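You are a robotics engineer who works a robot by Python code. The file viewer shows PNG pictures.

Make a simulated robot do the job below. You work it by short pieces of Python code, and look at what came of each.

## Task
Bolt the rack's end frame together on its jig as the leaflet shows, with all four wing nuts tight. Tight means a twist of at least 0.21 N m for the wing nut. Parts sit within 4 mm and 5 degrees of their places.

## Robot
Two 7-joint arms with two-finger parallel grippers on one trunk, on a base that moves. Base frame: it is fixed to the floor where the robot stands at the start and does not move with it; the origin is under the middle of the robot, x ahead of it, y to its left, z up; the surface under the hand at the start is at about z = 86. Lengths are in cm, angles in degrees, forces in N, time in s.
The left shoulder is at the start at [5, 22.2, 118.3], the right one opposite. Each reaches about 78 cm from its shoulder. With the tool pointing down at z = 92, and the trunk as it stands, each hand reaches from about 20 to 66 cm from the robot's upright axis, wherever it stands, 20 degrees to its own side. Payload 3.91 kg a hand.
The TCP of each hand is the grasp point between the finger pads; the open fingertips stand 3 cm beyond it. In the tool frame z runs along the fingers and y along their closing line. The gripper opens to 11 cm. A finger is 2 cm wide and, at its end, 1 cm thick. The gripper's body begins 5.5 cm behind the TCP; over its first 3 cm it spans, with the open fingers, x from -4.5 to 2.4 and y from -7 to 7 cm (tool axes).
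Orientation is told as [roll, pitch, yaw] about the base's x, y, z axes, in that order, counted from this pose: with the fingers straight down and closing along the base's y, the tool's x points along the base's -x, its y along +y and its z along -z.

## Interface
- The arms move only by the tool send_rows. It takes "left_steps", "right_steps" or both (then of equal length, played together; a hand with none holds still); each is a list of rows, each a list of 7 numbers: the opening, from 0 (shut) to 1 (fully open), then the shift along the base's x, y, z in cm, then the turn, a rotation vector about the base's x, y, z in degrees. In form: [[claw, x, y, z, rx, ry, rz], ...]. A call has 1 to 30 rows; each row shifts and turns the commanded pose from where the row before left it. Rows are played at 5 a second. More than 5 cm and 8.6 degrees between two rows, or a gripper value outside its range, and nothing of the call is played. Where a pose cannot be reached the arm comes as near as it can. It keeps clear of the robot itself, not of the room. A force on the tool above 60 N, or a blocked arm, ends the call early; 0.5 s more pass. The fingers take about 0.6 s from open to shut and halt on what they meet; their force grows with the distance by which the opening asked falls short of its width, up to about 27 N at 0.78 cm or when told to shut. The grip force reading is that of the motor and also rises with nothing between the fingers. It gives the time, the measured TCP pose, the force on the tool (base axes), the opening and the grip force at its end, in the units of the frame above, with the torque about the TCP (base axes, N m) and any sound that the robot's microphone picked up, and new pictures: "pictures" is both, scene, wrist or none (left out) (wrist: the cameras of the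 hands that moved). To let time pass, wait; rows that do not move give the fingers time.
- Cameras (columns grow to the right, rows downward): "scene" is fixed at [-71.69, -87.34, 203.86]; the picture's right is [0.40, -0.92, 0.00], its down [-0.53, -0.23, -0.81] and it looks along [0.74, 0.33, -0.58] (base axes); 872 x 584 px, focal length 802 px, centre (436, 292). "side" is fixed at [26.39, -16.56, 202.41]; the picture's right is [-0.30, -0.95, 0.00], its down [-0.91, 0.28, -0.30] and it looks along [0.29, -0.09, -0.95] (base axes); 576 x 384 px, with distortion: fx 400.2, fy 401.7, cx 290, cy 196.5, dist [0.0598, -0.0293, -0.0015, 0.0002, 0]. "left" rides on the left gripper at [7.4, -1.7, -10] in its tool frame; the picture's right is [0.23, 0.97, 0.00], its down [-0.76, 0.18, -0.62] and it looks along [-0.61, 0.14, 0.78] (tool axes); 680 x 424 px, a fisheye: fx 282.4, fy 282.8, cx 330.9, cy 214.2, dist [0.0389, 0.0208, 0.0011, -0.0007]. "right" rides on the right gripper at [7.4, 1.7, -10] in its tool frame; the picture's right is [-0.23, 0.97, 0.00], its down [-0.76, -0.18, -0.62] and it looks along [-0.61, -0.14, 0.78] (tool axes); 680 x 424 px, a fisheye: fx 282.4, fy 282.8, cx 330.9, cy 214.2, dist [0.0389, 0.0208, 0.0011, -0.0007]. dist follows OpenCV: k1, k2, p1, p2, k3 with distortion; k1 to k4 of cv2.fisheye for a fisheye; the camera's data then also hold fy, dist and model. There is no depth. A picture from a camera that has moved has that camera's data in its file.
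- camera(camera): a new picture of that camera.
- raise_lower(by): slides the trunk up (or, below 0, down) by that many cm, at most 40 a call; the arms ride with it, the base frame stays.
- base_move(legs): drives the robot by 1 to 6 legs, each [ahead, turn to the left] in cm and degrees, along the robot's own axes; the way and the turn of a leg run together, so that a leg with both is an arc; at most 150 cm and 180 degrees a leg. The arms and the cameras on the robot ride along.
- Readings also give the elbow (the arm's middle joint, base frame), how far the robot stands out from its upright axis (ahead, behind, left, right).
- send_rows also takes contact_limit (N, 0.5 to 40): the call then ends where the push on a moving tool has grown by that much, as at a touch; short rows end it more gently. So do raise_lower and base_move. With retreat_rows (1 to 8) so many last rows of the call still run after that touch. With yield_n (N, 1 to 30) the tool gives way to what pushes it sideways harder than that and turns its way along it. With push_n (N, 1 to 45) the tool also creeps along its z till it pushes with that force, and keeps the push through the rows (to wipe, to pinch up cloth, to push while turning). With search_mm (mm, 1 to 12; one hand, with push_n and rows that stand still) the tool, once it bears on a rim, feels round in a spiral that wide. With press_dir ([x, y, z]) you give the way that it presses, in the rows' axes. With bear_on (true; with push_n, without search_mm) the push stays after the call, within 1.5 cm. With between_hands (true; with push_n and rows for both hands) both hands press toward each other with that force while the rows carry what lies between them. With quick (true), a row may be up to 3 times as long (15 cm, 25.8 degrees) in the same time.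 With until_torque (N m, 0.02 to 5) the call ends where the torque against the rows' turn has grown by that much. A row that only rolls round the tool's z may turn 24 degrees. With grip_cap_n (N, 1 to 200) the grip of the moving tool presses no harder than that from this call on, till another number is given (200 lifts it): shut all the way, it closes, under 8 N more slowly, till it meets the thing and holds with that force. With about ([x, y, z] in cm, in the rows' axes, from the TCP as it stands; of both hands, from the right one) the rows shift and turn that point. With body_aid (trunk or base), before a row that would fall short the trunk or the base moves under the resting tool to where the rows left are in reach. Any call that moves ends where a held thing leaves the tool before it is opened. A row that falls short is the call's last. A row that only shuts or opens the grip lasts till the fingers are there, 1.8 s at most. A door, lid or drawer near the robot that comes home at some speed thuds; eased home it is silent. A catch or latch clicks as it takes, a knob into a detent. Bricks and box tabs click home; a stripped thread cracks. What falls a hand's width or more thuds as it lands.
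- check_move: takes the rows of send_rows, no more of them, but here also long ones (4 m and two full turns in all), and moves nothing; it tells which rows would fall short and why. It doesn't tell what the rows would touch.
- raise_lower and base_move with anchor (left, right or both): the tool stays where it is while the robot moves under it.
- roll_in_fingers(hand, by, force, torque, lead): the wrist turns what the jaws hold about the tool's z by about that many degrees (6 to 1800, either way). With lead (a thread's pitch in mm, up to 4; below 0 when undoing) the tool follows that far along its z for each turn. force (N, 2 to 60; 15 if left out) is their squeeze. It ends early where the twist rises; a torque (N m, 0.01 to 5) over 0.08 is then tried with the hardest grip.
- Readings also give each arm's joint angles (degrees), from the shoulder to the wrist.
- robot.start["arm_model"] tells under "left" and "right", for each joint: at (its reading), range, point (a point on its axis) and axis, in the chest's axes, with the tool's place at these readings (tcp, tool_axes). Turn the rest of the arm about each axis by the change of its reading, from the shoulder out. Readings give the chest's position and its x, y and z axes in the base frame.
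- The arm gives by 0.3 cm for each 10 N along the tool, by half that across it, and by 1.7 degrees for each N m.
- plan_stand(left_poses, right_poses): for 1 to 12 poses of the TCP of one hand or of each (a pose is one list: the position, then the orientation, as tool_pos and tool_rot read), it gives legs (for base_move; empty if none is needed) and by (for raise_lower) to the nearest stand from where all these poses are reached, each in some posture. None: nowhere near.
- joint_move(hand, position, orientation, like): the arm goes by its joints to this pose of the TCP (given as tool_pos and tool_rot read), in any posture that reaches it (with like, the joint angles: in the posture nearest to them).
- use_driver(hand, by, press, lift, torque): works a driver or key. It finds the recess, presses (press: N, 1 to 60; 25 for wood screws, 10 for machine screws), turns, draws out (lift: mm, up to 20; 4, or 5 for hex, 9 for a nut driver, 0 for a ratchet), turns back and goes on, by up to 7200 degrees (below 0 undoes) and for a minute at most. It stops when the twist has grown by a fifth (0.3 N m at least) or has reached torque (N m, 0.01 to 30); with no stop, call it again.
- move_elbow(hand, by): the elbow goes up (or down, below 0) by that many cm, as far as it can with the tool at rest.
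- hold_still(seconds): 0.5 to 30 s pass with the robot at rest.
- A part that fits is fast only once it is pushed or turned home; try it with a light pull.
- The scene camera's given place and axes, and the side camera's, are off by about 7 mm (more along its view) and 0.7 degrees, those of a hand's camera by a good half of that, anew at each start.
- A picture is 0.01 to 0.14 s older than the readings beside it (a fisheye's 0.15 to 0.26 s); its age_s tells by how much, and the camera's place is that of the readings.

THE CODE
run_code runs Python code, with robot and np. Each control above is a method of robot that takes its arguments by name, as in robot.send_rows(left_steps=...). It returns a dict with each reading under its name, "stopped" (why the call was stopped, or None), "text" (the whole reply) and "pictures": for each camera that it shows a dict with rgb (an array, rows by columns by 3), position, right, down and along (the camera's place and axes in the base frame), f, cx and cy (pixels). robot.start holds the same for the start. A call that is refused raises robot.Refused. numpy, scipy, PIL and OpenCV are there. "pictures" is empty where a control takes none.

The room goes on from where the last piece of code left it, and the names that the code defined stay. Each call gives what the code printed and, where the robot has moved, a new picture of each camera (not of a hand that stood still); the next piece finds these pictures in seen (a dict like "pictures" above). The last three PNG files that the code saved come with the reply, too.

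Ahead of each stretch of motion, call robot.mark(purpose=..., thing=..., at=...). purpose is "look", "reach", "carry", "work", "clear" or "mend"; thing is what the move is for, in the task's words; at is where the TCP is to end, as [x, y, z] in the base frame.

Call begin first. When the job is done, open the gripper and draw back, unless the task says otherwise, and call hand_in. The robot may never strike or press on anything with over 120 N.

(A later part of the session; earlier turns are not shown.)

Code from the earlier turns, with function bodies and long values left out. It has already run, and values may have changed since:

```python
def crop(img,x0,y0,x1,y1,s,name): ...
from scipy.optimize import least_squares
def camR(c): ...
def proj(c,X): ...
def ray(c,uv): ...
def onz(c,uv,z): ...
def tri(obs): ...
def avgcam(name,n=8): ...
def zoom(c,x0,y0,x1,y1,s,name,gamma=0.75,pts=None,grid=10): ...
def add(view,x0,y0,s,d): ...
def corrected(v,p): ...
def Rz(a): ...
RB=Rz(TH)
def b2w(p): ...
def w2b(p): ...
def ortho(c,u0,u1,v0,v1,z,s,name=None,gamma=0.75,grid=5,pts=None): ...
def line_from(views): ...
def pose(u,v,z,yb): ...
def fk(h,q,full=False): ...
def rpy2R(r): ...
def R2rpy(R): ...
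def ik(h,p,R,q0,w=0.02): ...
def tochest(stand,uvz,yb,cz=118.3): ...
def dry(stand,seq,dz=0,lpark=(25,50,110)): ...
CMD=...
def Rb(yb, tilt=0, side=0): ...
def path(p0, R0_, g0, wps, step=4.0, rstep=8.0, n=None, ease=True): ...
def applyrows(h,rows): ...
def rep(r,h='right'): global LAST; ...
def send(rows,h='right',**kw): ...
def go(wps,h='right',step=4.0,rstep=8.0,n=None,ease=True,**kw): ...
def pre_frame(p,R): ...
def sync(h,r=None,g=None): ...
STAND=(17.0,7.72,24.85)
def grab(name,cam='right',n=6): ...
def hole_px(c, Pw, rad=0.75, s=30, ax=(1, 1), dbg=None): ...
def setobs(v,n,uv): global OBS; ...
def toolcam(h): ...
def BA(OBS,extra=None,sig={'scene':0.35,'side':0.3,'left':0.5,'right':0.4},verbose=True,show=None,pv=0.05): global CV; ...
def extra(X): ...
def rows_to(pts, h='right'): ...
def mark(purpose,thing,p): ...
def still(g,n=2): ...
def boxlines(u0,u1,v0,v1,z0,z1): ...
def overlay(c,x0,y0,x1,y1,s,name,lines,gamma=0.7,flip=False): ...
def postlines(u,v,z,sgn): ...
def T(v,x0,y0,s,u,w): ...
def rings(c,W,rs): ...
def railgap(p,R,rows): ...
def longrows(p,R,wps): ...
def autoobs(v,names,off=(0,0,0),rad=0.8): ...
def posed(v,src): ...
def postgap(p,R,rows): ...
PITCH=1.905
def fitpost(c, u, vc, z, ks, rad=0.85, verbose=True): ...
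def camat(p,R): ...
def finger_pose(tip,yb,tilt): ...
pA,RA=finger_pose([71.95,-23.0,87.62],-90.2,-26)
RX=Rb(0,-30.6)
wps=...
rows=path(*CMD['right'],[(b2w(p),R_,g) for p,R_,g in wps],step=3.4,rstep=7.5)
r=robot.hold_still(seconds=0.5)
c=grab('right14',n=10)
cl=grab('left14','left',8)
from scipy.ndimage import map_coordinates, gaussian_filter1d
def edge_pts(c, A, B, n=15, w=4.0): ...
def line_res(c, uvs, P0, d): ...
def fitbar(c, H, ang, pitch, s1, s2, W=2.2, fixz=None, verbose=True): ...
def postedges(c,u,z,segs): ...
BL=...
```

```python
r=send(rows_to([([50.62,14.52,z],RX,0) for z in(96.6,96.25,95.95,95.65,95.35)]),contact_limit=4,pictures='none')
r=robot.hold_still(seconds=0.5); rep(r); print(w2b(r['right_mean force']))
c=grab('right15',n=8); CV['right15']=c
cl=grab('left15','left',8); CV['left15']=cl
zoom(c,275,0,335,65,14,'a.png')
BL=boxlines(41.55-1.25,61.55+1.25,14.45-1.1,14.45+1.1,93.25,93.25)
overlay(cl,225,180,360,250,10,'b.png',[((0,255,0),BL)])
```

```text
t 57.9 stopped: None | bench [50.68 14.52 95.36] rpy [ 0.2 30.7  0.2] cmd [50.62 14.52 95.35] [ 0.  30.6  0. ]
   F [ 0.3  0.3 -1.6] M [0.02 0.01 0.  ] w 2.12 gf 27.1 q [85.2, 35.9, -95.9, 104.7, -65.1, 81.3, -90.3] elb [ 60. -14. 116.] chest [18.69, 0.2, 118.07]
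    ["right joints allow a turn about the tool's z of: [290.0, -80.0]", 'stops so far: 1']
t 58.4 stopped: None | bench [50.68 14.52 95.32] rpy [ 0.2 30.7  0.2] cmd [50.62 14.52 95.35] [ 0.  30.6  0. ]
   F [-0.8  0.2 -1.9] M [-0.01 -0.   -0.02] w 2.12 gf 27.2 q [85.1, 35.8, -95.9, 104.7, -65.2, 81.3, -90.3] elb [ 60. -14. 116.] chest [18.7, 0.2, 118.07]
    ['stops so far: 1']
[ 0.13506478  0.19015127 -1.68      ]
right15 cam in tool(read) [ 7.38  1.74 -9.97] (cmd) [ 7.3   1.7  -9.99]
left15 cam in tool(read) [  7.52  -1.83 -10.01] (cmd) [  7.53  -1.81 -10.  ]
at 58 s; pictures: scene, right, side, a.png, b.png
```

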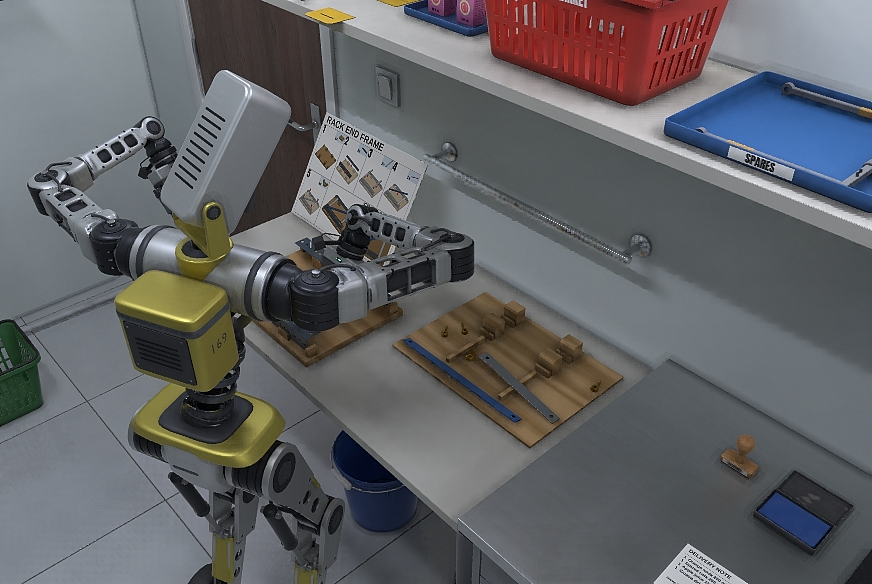

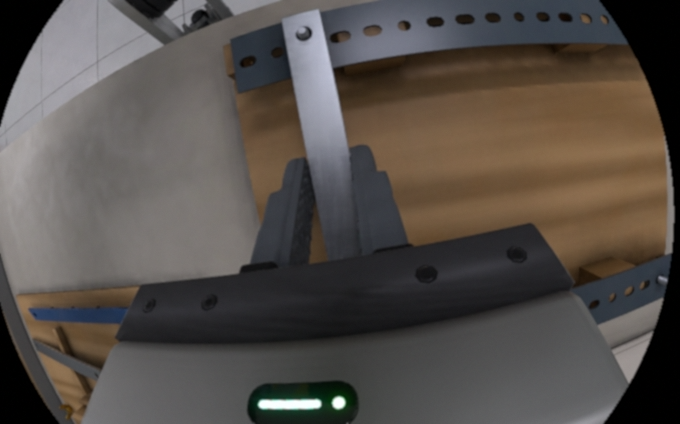

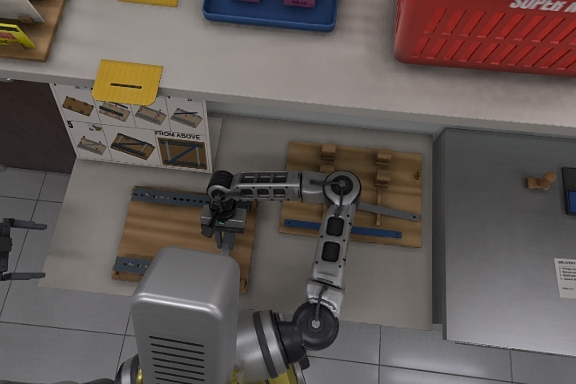

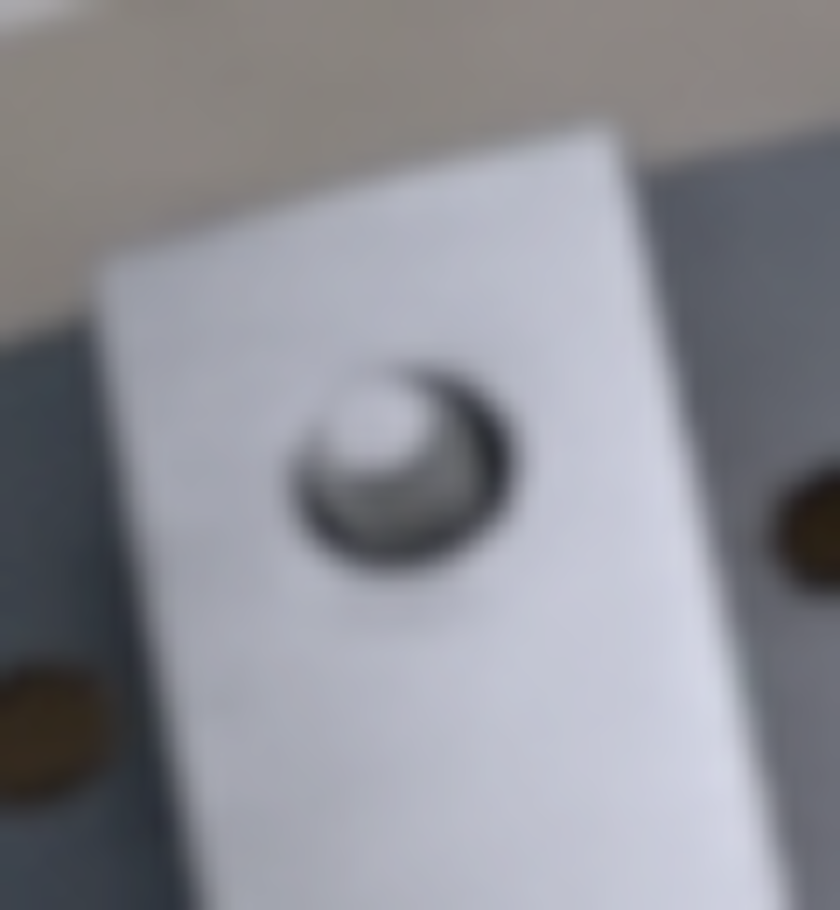

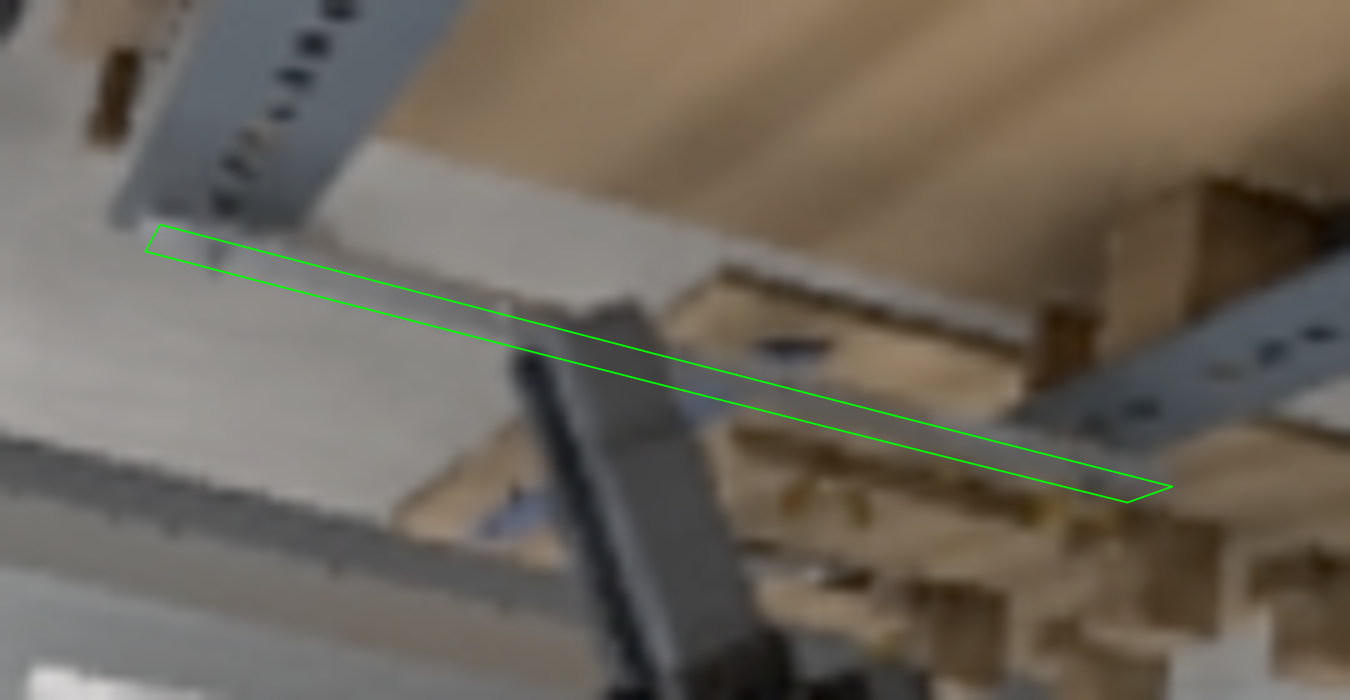

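```python
r=send(rows_to([([50.62,14.52,z],RX,0) for z in(95.0,94.7,94.45,94.25,94.1)]),contact_limit=4,pictures='none')
r=robot.hold_still(seconds=0.5); rep(r); print(w2b(r['right_mean force']))
c=grab('right16',n=8); CV['right16']=c
cl=grab('left16','left',8); CV['left16']=cl
zoom(c,275,0,335,65,14,'a.png')
BL=boxlines(41.55-1.25,61.55+1.25,14.45-1.1,14.45+1.1,92.2,92.2)
overlay(cl,225,180,360,250,10,'b.png',[((0,255,0),BL)])
```

```text
t 60.0 stopped: stopped in row 5 (right hand): the force on the tool changed by as much as was asked; the commanded pose now lies on the row's line, as far along as the tool got | bench [50.7  14.53 94.5 ] rpy [ 0.2 30.9  0.3] cmd [50.62 14.52 94.1 ] [ 0.  30.6  0. ]
   F [ 0.5 -0.7 -0.7] M [-0.06  0.12 -0.01] w 2.12 gf 27.2 q [84.1, 35.6, -96.3, 104.2, -66.0, 80.7, -90.8] elb [ 60. -14. 115.] chest [18.69, 0.19, 118.07]
    ["right joints allow a turn about the tool's z of: [290.0, -80.0]", 'stops so far: 1', "stopped in row 5 (right hand): the force on the tool changed by as much as was asked; the commanded pose now lies on the row's line, as far along as the tool got"]
t 60.5 stopped: None | bench [50.7  14.53 94.5 ] rpy [ 0.2 30.9  0.3] cmd [50.62 14.52 94.1 ] [ 0.  30.6  0. ]
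   F [-0.4  0.4  0.4] M [-0.02  0.07  0.04] w 2.12 gf 26.8 q [84.1, 35.6, -96.3, 104.2, -66.0, 80.7, -90.8] elb [ 60. -14. 115.] chest [18.69, 0.2, 118.07]
    ['stops so far: 1']
[-0.04586351  0.15458505  0.04      ]
right16 cam in tool(read) [ 7.4   1.75 -9.97] (cmd) [  7.48   1.72 -10.4 ]
left16 cam in tool(read) [  7.52  -1.81 -10.02] (cmd) [  7.52  -1.81 -10.01]
at 60 s; pictures: scene, right, side, a.png, b.png
```

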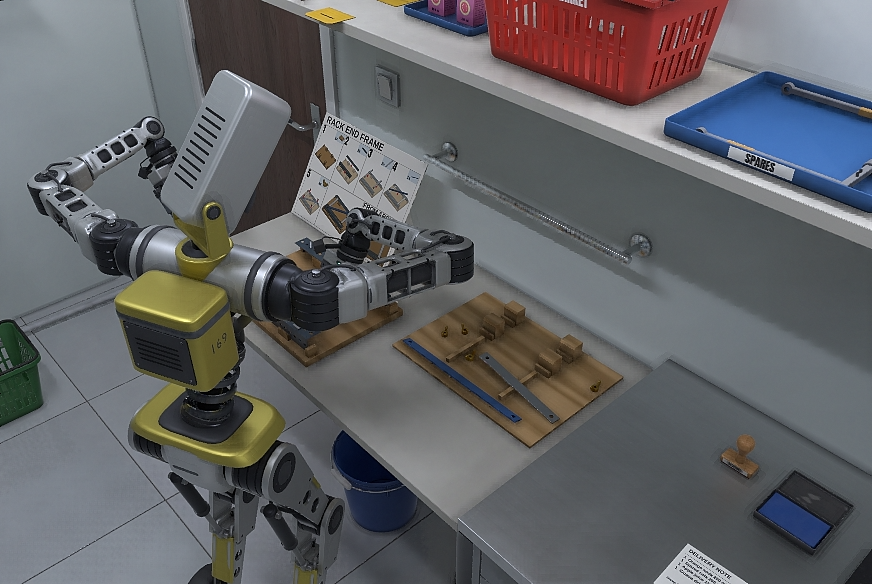

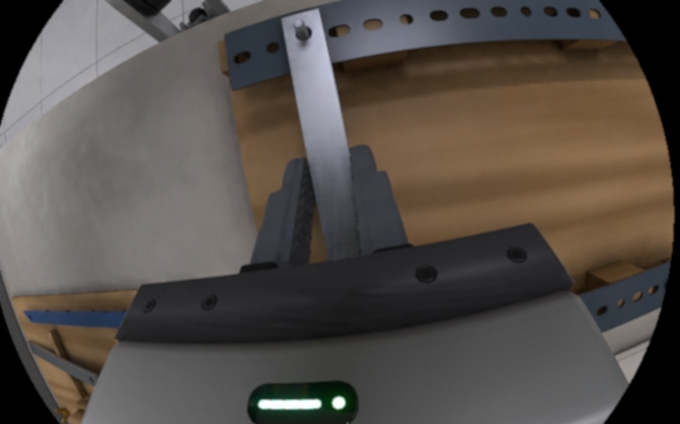

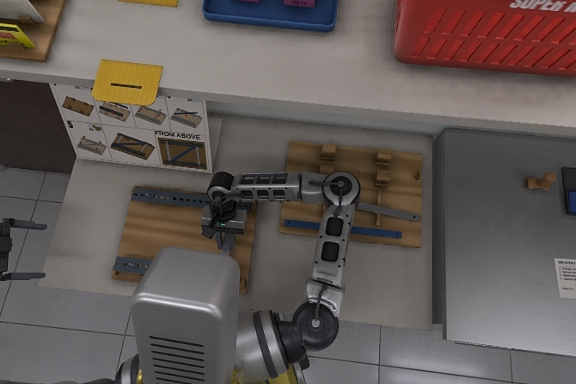

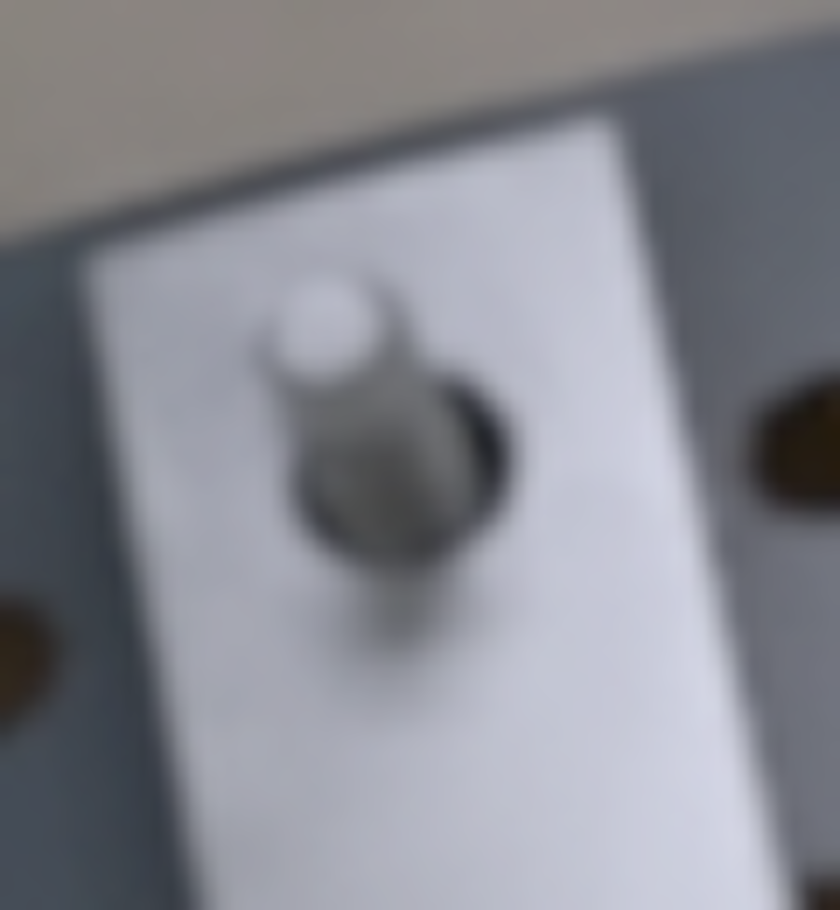

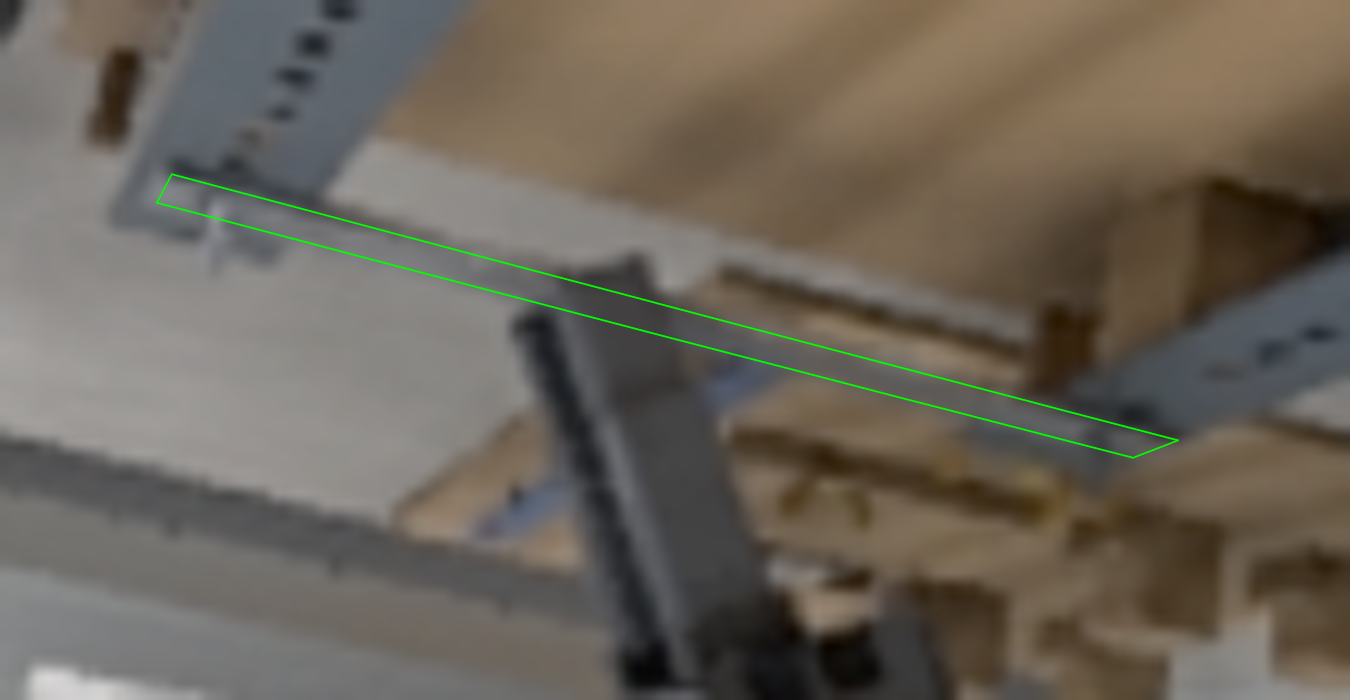

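```python
CMD['right'][0]=b2w([50.62,14.52,94.45])
for yb,uL in((0,49.98),(-180,53.2)):
    for z in(97,94.2):
        pc,_=tochest(STAND,[uL,39.27,z],0,118.07); Rc=Rz(-STAND[2])@RB.T@Rb(yb,-26.3)
        q,e=ik('right',pc,Rc,np.array([85,-10,-90,60,-90,85,-85 if yb==0 else 130.])); print(yb,z,np.round(q),round(e,2))
mark('clear','first grey cross bar',[51,14.5,98])
r=send([[.32,0,0,0,0,0,0]],pictures='none')
pB,RBb=finger_pose([66.09,-26.0,87.9],-94.24,-32)
mark('reach','second grey cross bar',pB)
r=go([([50.9,14.5,97.6],RX,.32),([56,4,100],Rb(-25,-31),.32),([65.5,-22,97],Rb(-88,-32),.31),(pB+[0,0,3.0],RBb,.3)],pictures='none')
r=robot.hold_still(seconds=0.5); rep(r)
c=grab('right17',n=8); CV['right17']=c
ortho(c,56,76,-34,-12,88.8,45,'a.png',grid=2)
cl=grab('left17','left',8); CV['left17']=cl
zoom(cl,225,150,400,260,7,'b.png')
```

```text
0 97 [  82.  -18.  -81.   36.  -78.   95. -100.] 0.0
0 94.2 [  79.  -19.  -83.   34.  -79.   93. -102.] 0.0
-180 97 [  94.  -19. -104.   64. -105.   86.  110.] 0.0
-180 94.2 [  91.  -20. -106.   63. -106.   84.  111.] 0.0
t 61.0 stopped: None | bench [50.68 14.54 94.51] rpy [-0.3 30.4  0.1] cmd [50.62 14.52 94.45] [ 0.  30.6  0. ]
   F [ 0.5 -0.7  0.3] M [ 0.01 -0.02  0.  ] w 3.53 gf 0.2 q [84.3, 35.4, -96.5, 104.3, -66.2, 80.8, -90.4] elb [ 61. -14. 116.] chest [18.69, 0.19, 118.07]
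    ["right joints allow a turn about the tool's z of: [290.0, -80.0]", 'stops so far: 1']
t 64.6 stopped: None | bench [ 66.03 -27.48  93.64] rpy [  0.1  31.8 -94.1] cmd [ 65.97 -27.59  93.44] [  0.   32.  -94.2]
   F [ 0.3  0.5 -0.3] M [0. 0. 0.] w 3.37 gf 0.0 q [82.6, 105.5, -100.3, 89.3, -54.2, 68.8, -89.2] elb [ 38. -39. 118.] chest [18.69, 0.32, 117.85]
    ["right joints allow a turn about the tool's z of: [270.0, -80.0]", 'stops so far: 1']
t 65.1 stopped: None | bench [ 66.02 -27.51  93.63] rpy [  0.2  31.6 -94. ] cmd [ 65.97 -27.59  93.44] [  0.   32.  -94.2]
   F [-0.4  0.1 -0.4] M [ 0.02 -0.02  0.01] w 3.37 gf 0.1 q [82.5, 105.5, -100.3, 89.3, -54.2, 68.8, -89.2] elb [ 38. -39. 118.] chest [18.69, 0.32, 117.85]
    ['stops so far: 1']
right17 cam in tool(read) [ 7.37  1.67 -9.83] (cmd) [ 7.61  1.67 -9.9 ]
left17 cam in tool(read) [  7.51  -1.83 -10.02] (cmd) [  7.52  -1.82 -10.01]
at 65 s; pictures: scene, right, side, a.png, b.png
```

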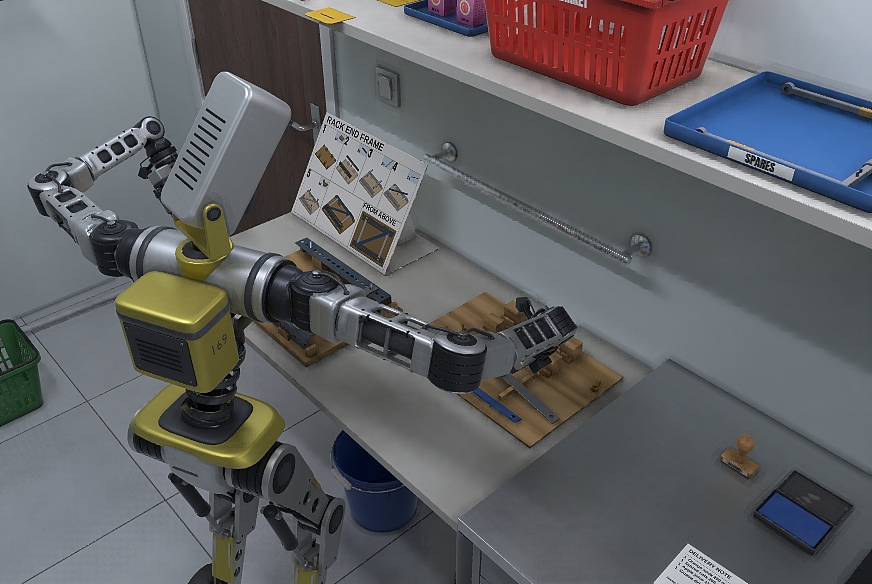

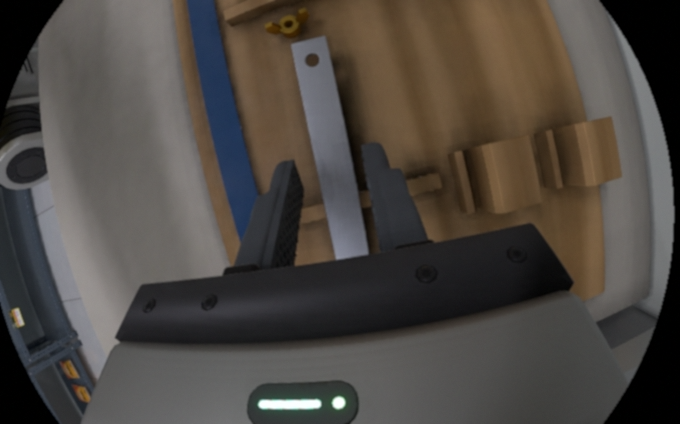

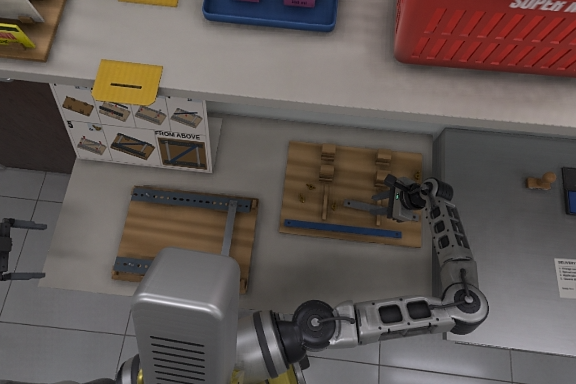

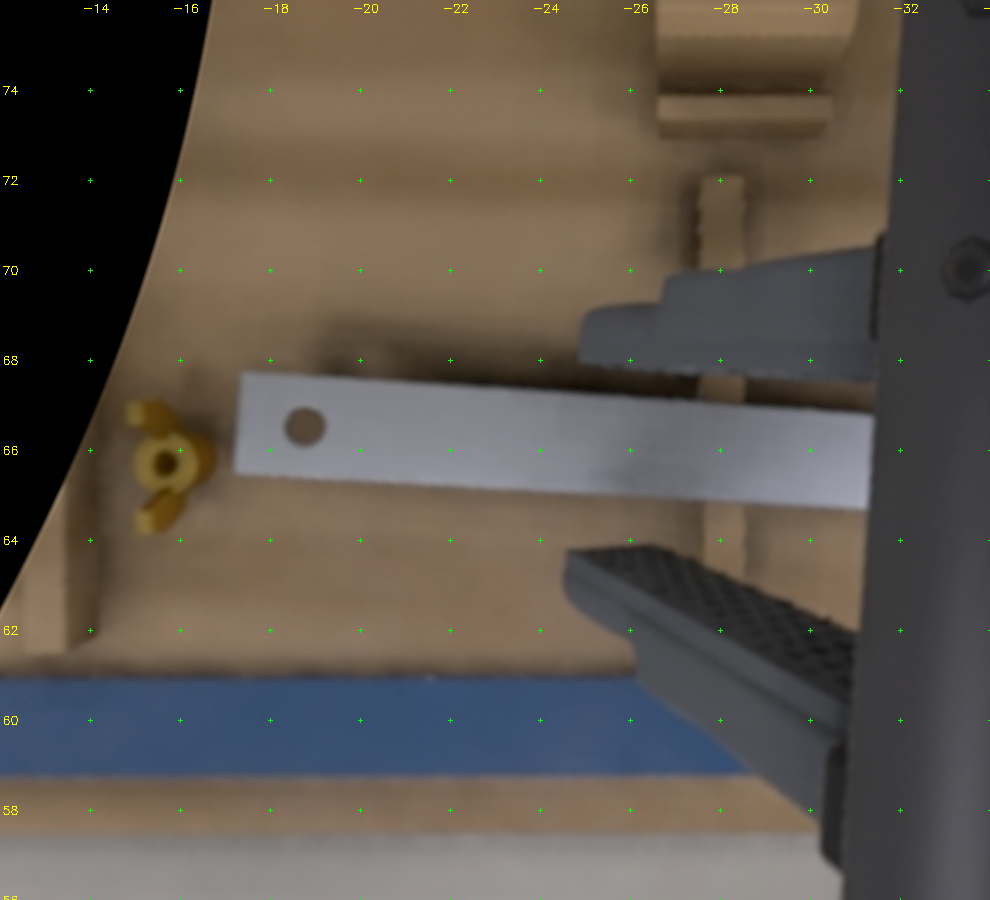

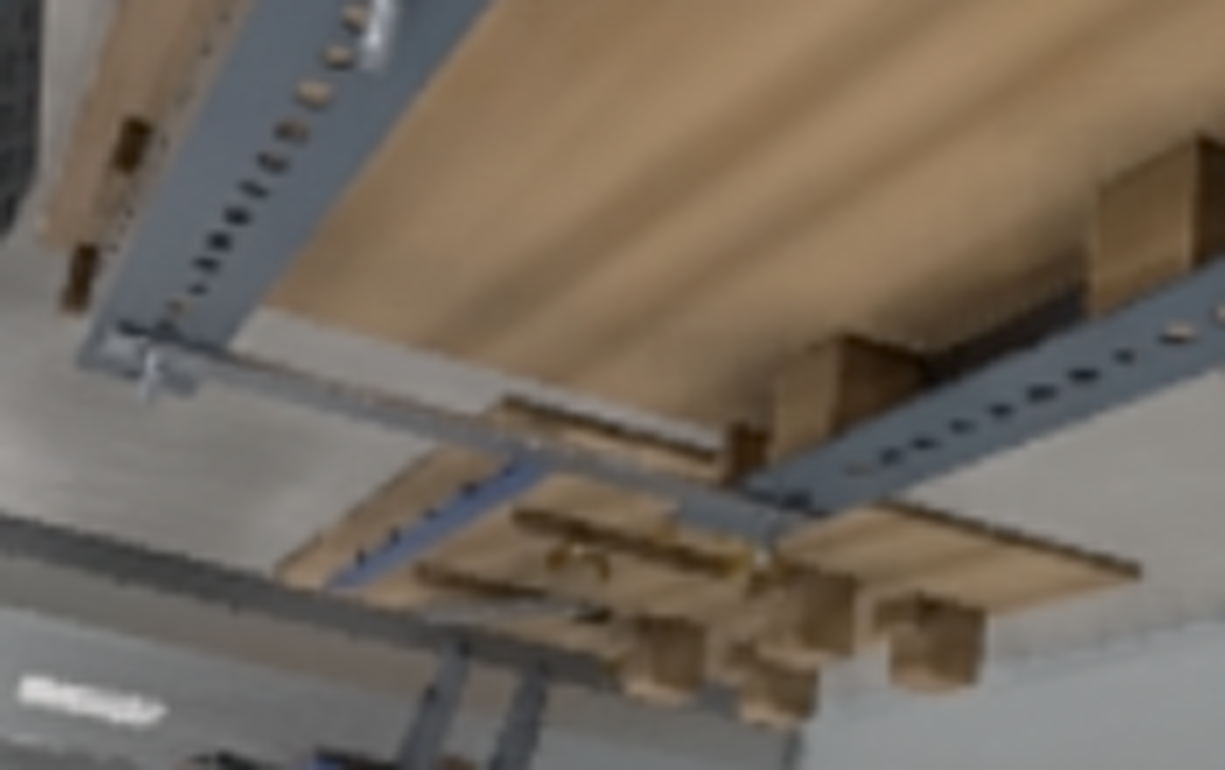

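```python
pB=pB+[0.03,0,-0.1]
r=send(rows_to([(pB+[0,0,dz],RBb,.3) for dz in(2.4,1.6,0.9,0.4,0.0)]),contact_limit=6,pictures='none')
if not r['stopped']:
    r=send(still(0,3))
c=grab('right18'); CV['right18']=c
print(hole_px(c,b2w([66.6,-19.05,89.4]),0.68), np.round(w2b(c['position']),2))
for yb,uL in((0,49.98),(-180,53.2)):
    RX=Rb(yb,-26.3)
    wps=[(pB+[0,0,3.2],RBb,0),([64.5,-22,98],Rb(-94+(yb+94)*.1,-29),0),([58,8,100],Rb(-94+(yb+94)*.55,-26.3),0),([uL+.6,36,98.6],Rb(-94+(yb+94)*.96,-26.3),0),([uL,39.27,96.9],RX,0)]
    rows=path(*CMD['right'],[(b2w(p),R_,g) for p,R_,g in wps],step=3.6,rstep=7.5)
    print(yb,len(rows),robot.check_move(right_steps=rows+[[0,0,0,-3,0,0,0]])['text'])
```

```text
t 66.7 stopped: None | bench [ 66.08 -27.55  90.53] rpy [  0.1  31.9 -94. ] cmd [ 66.   -27.59  90.34] [  0.   32.  -94.2]
   F [-0.8 -0.2  0.3] M [-0.01 -0.   -0.01] w 3.37 gf 0.1 q [81.0, 103.3, -104.9, 87.1, -51.5, 63.9, -93.3] elb [ 39. -39. 118.] chest [18.69, 0.31, 117.85]
    ["right joints allow a turn about the tool's z of: [270.0, -80.0]", 'stops so far: 1']
t 67.7 stopped: None | bench [ 66.07 -27.55  90.48] rpy [  0.2  31.9 -94. ] cmd [ 66.   -27.59  90.34] [  0.   32.  -94.2]
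   F [-0.  -0.2  1.5] M [ 0.   -0.01  0.01] w 2.15 gf 26.9 q [80.9, 103.2, -105.0, 87.1, -51.4, 63.8, -93.4] elb [ 39. -39. 118.] chest [18.68, 0.33, 117.85]
    ["right joints allow a turn about the tool's z of: [270.0, -80.0]", 'stops so far: 1']
right18 cam in tool(read) [ 7.48  1.61 -9.87] (cmd) [ 7.61  1.64 -9.96]
(array([303.14092173,  37.1030517 ]), array([ 66.61201146, -19.06570063,  89.4       ]), np.float64(0.8924314411640093)) [ 67.62 -26.75 102.67]
0 22 every row is in reach
-180 22 every row is in reach
at 68 s; pictures: scene, right, side
```

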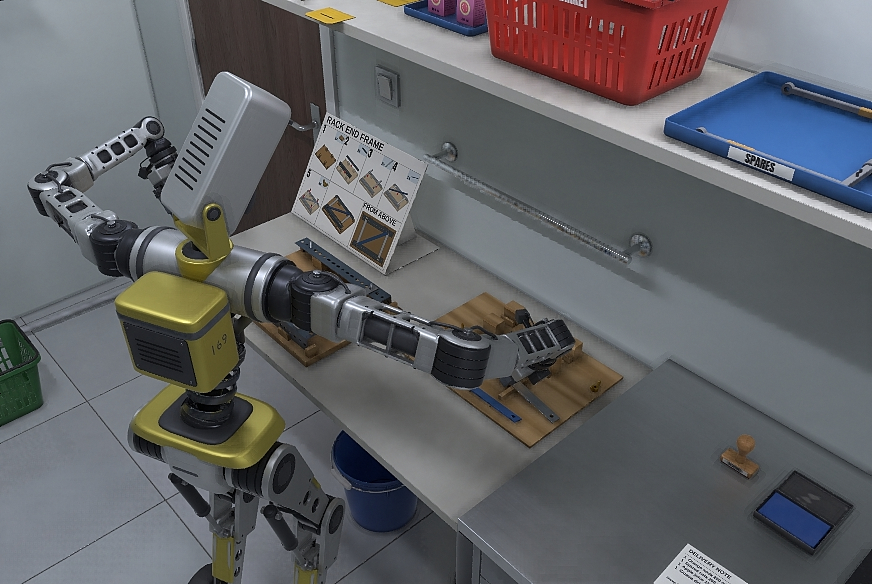

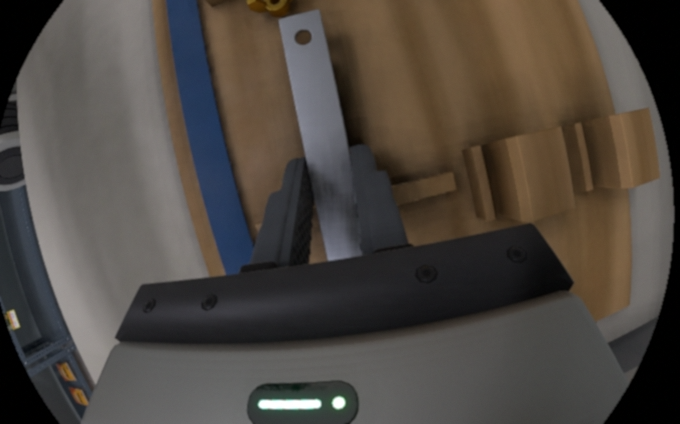

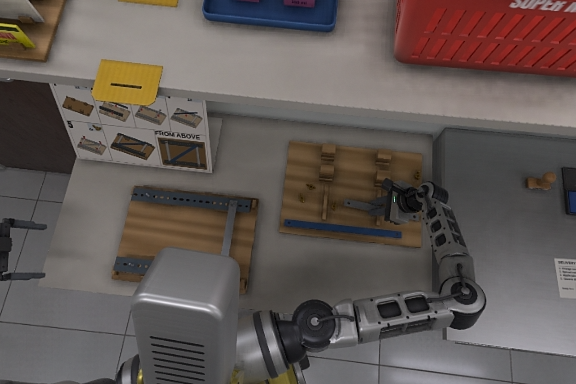

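```python
yb,uL=0,49.98; RX=Rb(yb,-26.3)
wps=[(pB+[0,0,3.2],RBb,0),([64.5,-22,98],Rb(-94+(yb+94)*.1,-29),0),([57,8,100],Rb(-94+(yb+94)*.55,-26.3),0),([uL+.5,35.5,98.6],Rb(-94+(yb+94)*.96,-26.3),0),([uL,39.27,96.8],RX,0)]
rows=path(*CMD['right'],[(b2w(p),R_,g) for p,R_,g in wps],step=3.6,rstep=7.5)
mark('carry','second grey cross bar',[uL,39.27,94.2])
r=send(rows,pictures='none')
r=robot.hold_still(seconds=0.5); rep(r); print(w2b(r['right_mean force']))
c=grab('right19',n=10); CV['right19']=c
cl=grab('left19','left',8); CV['left19']=cl
ortho(c,37,53,22,47,91.8,50,'a.png',grid=2)
BL=boxlines(41.55-1.25,61.55+1.25,39.25-1.05,39.25+1.05,94.9,94.9)+[([u,39.25,91.8],[u,39.25,93.75]) for u in(41.55,61.55)]
overlay(cl,255,120,440,240,7,'b.png',[((0,255,0),BL)])
```

```text
t 72.5 stopped: None | bench [49.92 39.13 96.81] rpy [-0.2 26.2 -0.1] cmd [49.98 39.27 96.8 ] [-0.  26.3  0. ]
   F [-1.1  0.3 -2. ] M [0.01 0.06 0.  ] w 2.15 gf 27.1 q [85.8, -18.1, -91.3, 36.8, -66.6, 91.7, -100.5] elb [ 51.  11. 115.] chest [18.8, 0.12, 117.68]
    ["right joints allow a turn about the tool's z of: [280.0, -70.0]", 'stops so far: 1']
t 73.0 stopped: None | bench [49.93 39.12 96.84] rpy [-0.2 26.3 -0.2] cmd [49.98 39.27 96.8 ] [-0.  26.3  0. ]
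   F [-0.2  0.9 -0.6] M [ 0.01 -0.01  0.  ] w 2.15 gf 26.5 q [85.8, -17.9, -91.3, 37.0, -66.6, 91.7, -100.4] elb [ 51.  11. 116.] chest [18.8, 0.13, 117.68]
    ['stops so far: 1']
[ 0.03262903  0.02520607 -1.38      ]
right19 cam in tool(read) [  7.3    1.83 -10.04] (cmd) [  7.36   1.71 -10.05]
left19 cam in tool(read) [  7.52  -1.83 -10.01] (cmd) [  7.53  -1.81 -10.  ]
at 73 s; pictures: scene, right, side, a.png, b.png
```

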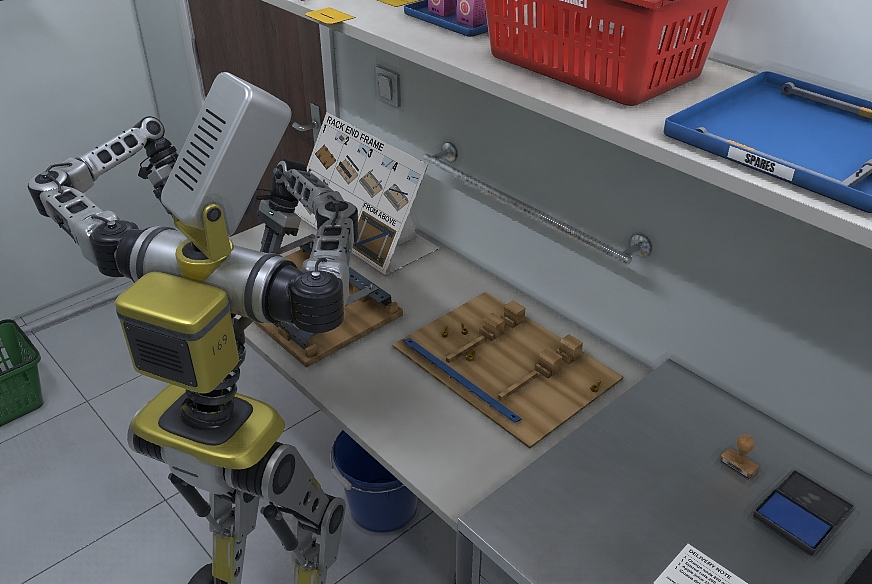

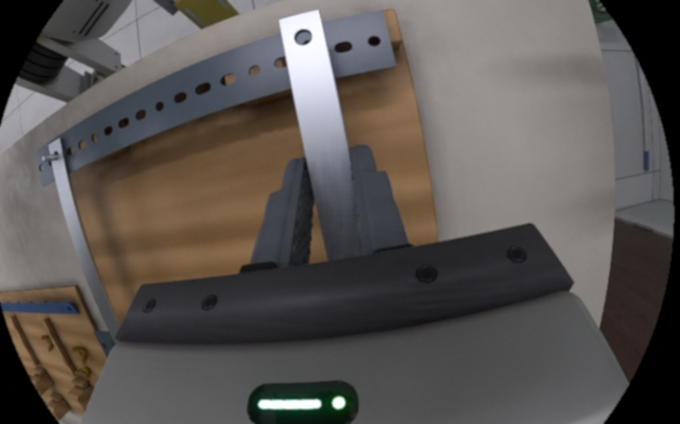

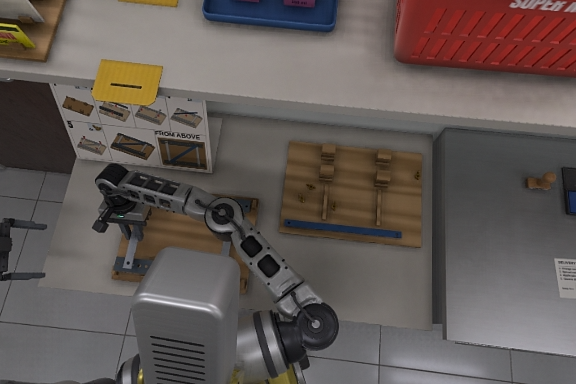

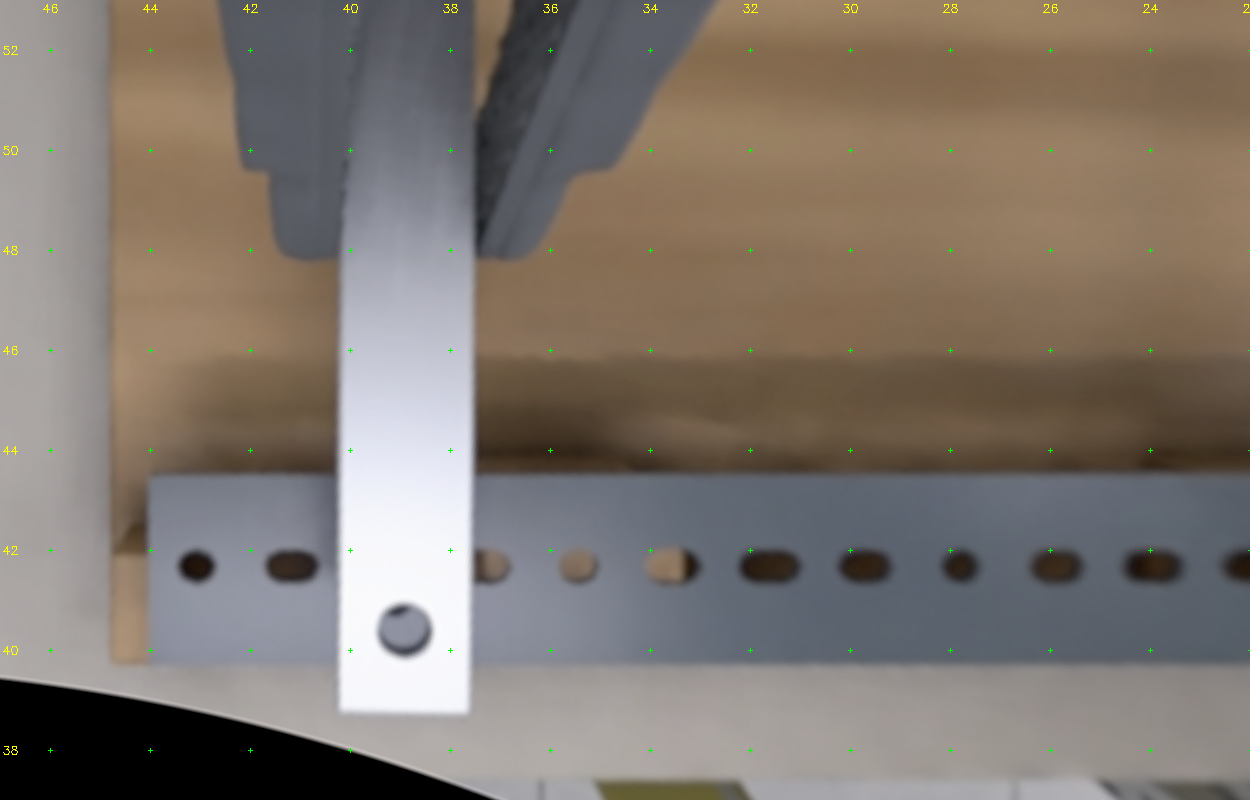

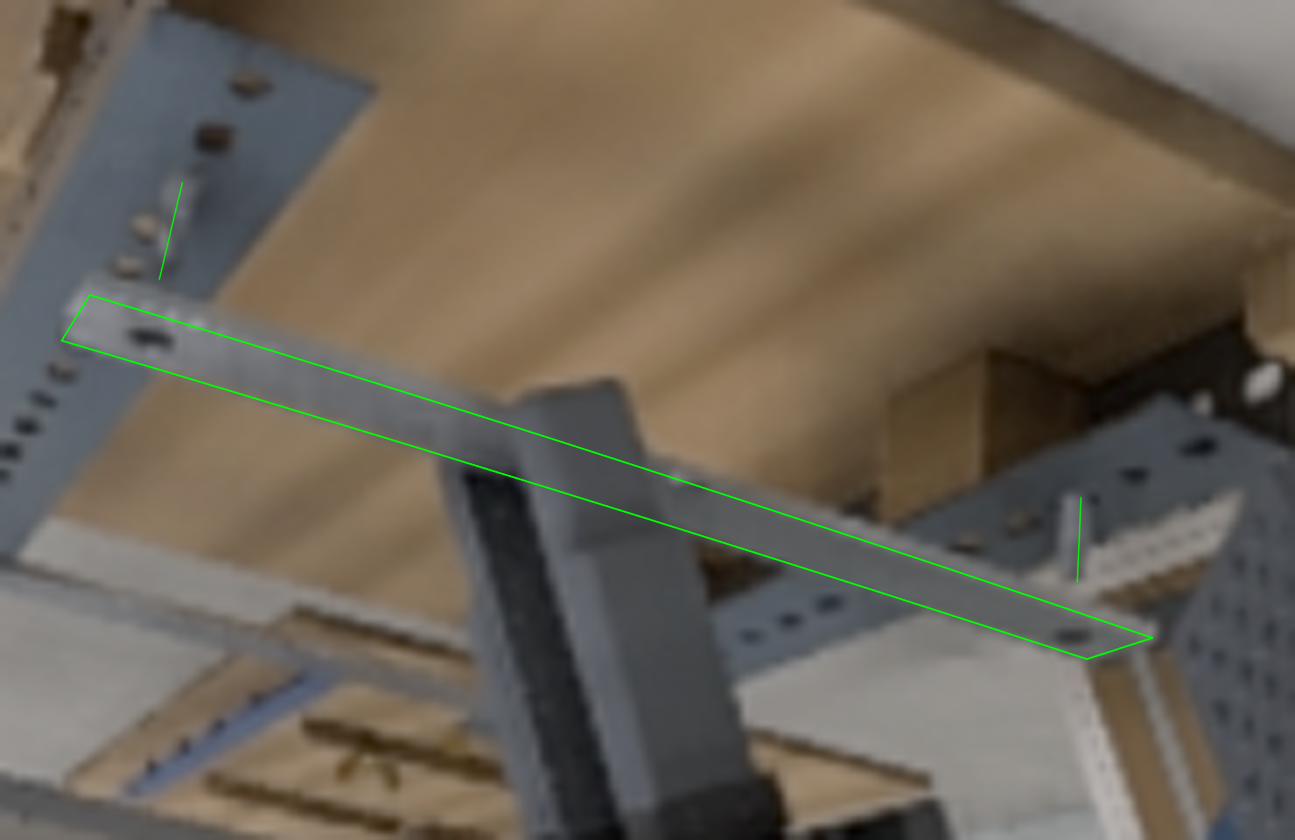

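```python
# hole's place in the camera, from the moment of the grasp
c18=CV['right18']; hc=camR(c18)@(b2w([66.612,-19.066,89.4])-c18['position']); print('from grasp',np.round(w2b(c['position']+camR(c).T@hc),2), 'px now',hole_px(c,b2w([41.6,39.2,95.0]),0.68))
xb=fitbar(c,[41.6,39.2,95.0],0,0,[(-1,5.5)],[(-1,5.5)],W=2.12)
xb=fitbar(c,[41.6,39.2,95.0],0,0,[(-1,5.5)],[(-1,5.5)],W=2.17,fixz=(95.0,0))
print('A:');fitbar(CV['right14'],[41.55,14.45,94.9],0,0,[(-1,6)],[(-1,6)],W=2.15,fixz=(94.9,0))
xn=fitpost(c,41.65,26.9,91.8,[-2,-1,2,4,5,6,7,8,9])
print([np.round(hole_px(c,b2w([41.65,26.9+(6.5-k)*PITCH,91.8]),0.85)[1][:2]-[0,(6.5-k)*PITCH],2).tolist() for k in [-2,-1,2,4,5,6,7,8,9]])
print(postedges(c,41.65,91.8,[(17,37),(41,43.5)]))
```

```text
from grasp [41.82 39.28 95.  ] px now (array([303.0813349 ,  37.04677314]), array([41.81663332, 39.27421188, 95.        ]), np.float64(0.8830577224719726))
bar hole [41.84 39.28 95.04] dir -0.06 pitch 2.91 rms 0.13 34
bar hole [41.8  39.27 94.96] dir -0.4 pitch -0.01 rms 0.28 36
A:
bar hole [41.58 14.45 94.89] dir 0.05 pitch 0.0 rms 0.24 38
centre [41.68 26.85 91.84] du/dv deg -0.04 dz/dv deg -0.18 res [0.4 0.5 0.5 0.1 0.1 0.2 0.1 0.1 0.2]
[[41.67, 26.87], [41.69, 26.82], [41.64, 26.83], [41.66, 26.84], [41.67, 26.84], [41.67, 26.83], [41.66, 26.81], [41.66, 26.79], [41.68, 26.78]]
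[(np.float64(39.7), np.float64(-0.06)), (np.float64(43.52), np.float64(-0.04))]
at 73 s; pictures: none, as the robot has not moved
```

```python
RX=Rb(0.43,-26.3)
r=send(rows_to([([49.8,39.28,z],RX,0) for z in(96.55,96.35)]),pictures='none')
r=robot.hold_still(seconds=0.5); rep(r)
c=grab('right20',n=10); CV['right20']=c
H=w2b(c['position']+camR(c).T@hc); print('hole',np.round(H,2))
xb=fitbar(c,H,0,0,[(-1,5.5)],[(-1,5.5)],W=2.17,fixz=(H[2],0))
print([np.round(hole_px(c,b2w([41.65,26.9+(6.5-k)*PITCH,91.8]),0.85)[1][:2]-[0,(6.5-k)*PITCH],2).tolist() for k in [-2,-1,2,4,5,6,7,8,9]])
print(postedges(c,41.65,91.8,[(17,37),(41,43.5)]))
zoom(c,275,0,335,65,14,'a.png')
```

```text
t 73.6 stopped: None | bench [49.82 39.37 96.31] rpy [-0.2 26.3  0.6] cmd [49.8  39.28 96.35] [-0.  26.3  0.4]
   F [-0.4 -0.1 -1.2] M [-0.04  0.04 -0.04] w 2.15 gf 26.7 q [85.3, -18.5, -91.5, 36.1, -66.8, 91.6, -101.2] elb [ 51.  12. 115.] chest [18.8, 0.12, 117.68]
    ["right joints allow a turn about the tool's z of: [280.0, -70.0]", 'stops so far: 1']
t 74.1 stopped: None | bench [49.79 39.38 96.31] rpy [-0.2 26.3  0.6] cmd [49.8  39.28 96.35] [-0.  26.3  0.4]
   F [ 0.  -0.1 -2.4] M [ 0.01 -0.03 -0.02] w 2.15 gf 27.4 q [85.3, -18.5, -91.6, 36.2, -66.8, 91.6, -101.2] elb [ 51.  12. 115.] chest [18.8, 0.13, 117.68]
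    ['stops so far: 1']
right20 cam in tool(read) [  7.36   1.91 -10.04] (cmd) [  7.35   2.04 -10.  ]
hole [41.61 39.56 94.5 ]
bar hole [41.55 39.55 94.47] dir 0.16 pitch -0.01 rms 0.28 36
[[41.63, 27.15], [41.65, 27.01], [41.59, 27.12], [41.63, 27.16], [41.63, 27.17], [41.62, 27.16], [41.63, 27.16], [41.63, 27.16], [41.63, 27.16]]
[(np.float64(39.67), np.float64(-0.06)), (np.float64(43.47), np.float64(-0.03))]
at 74 s; pictures: scene, right, side, a.png
```

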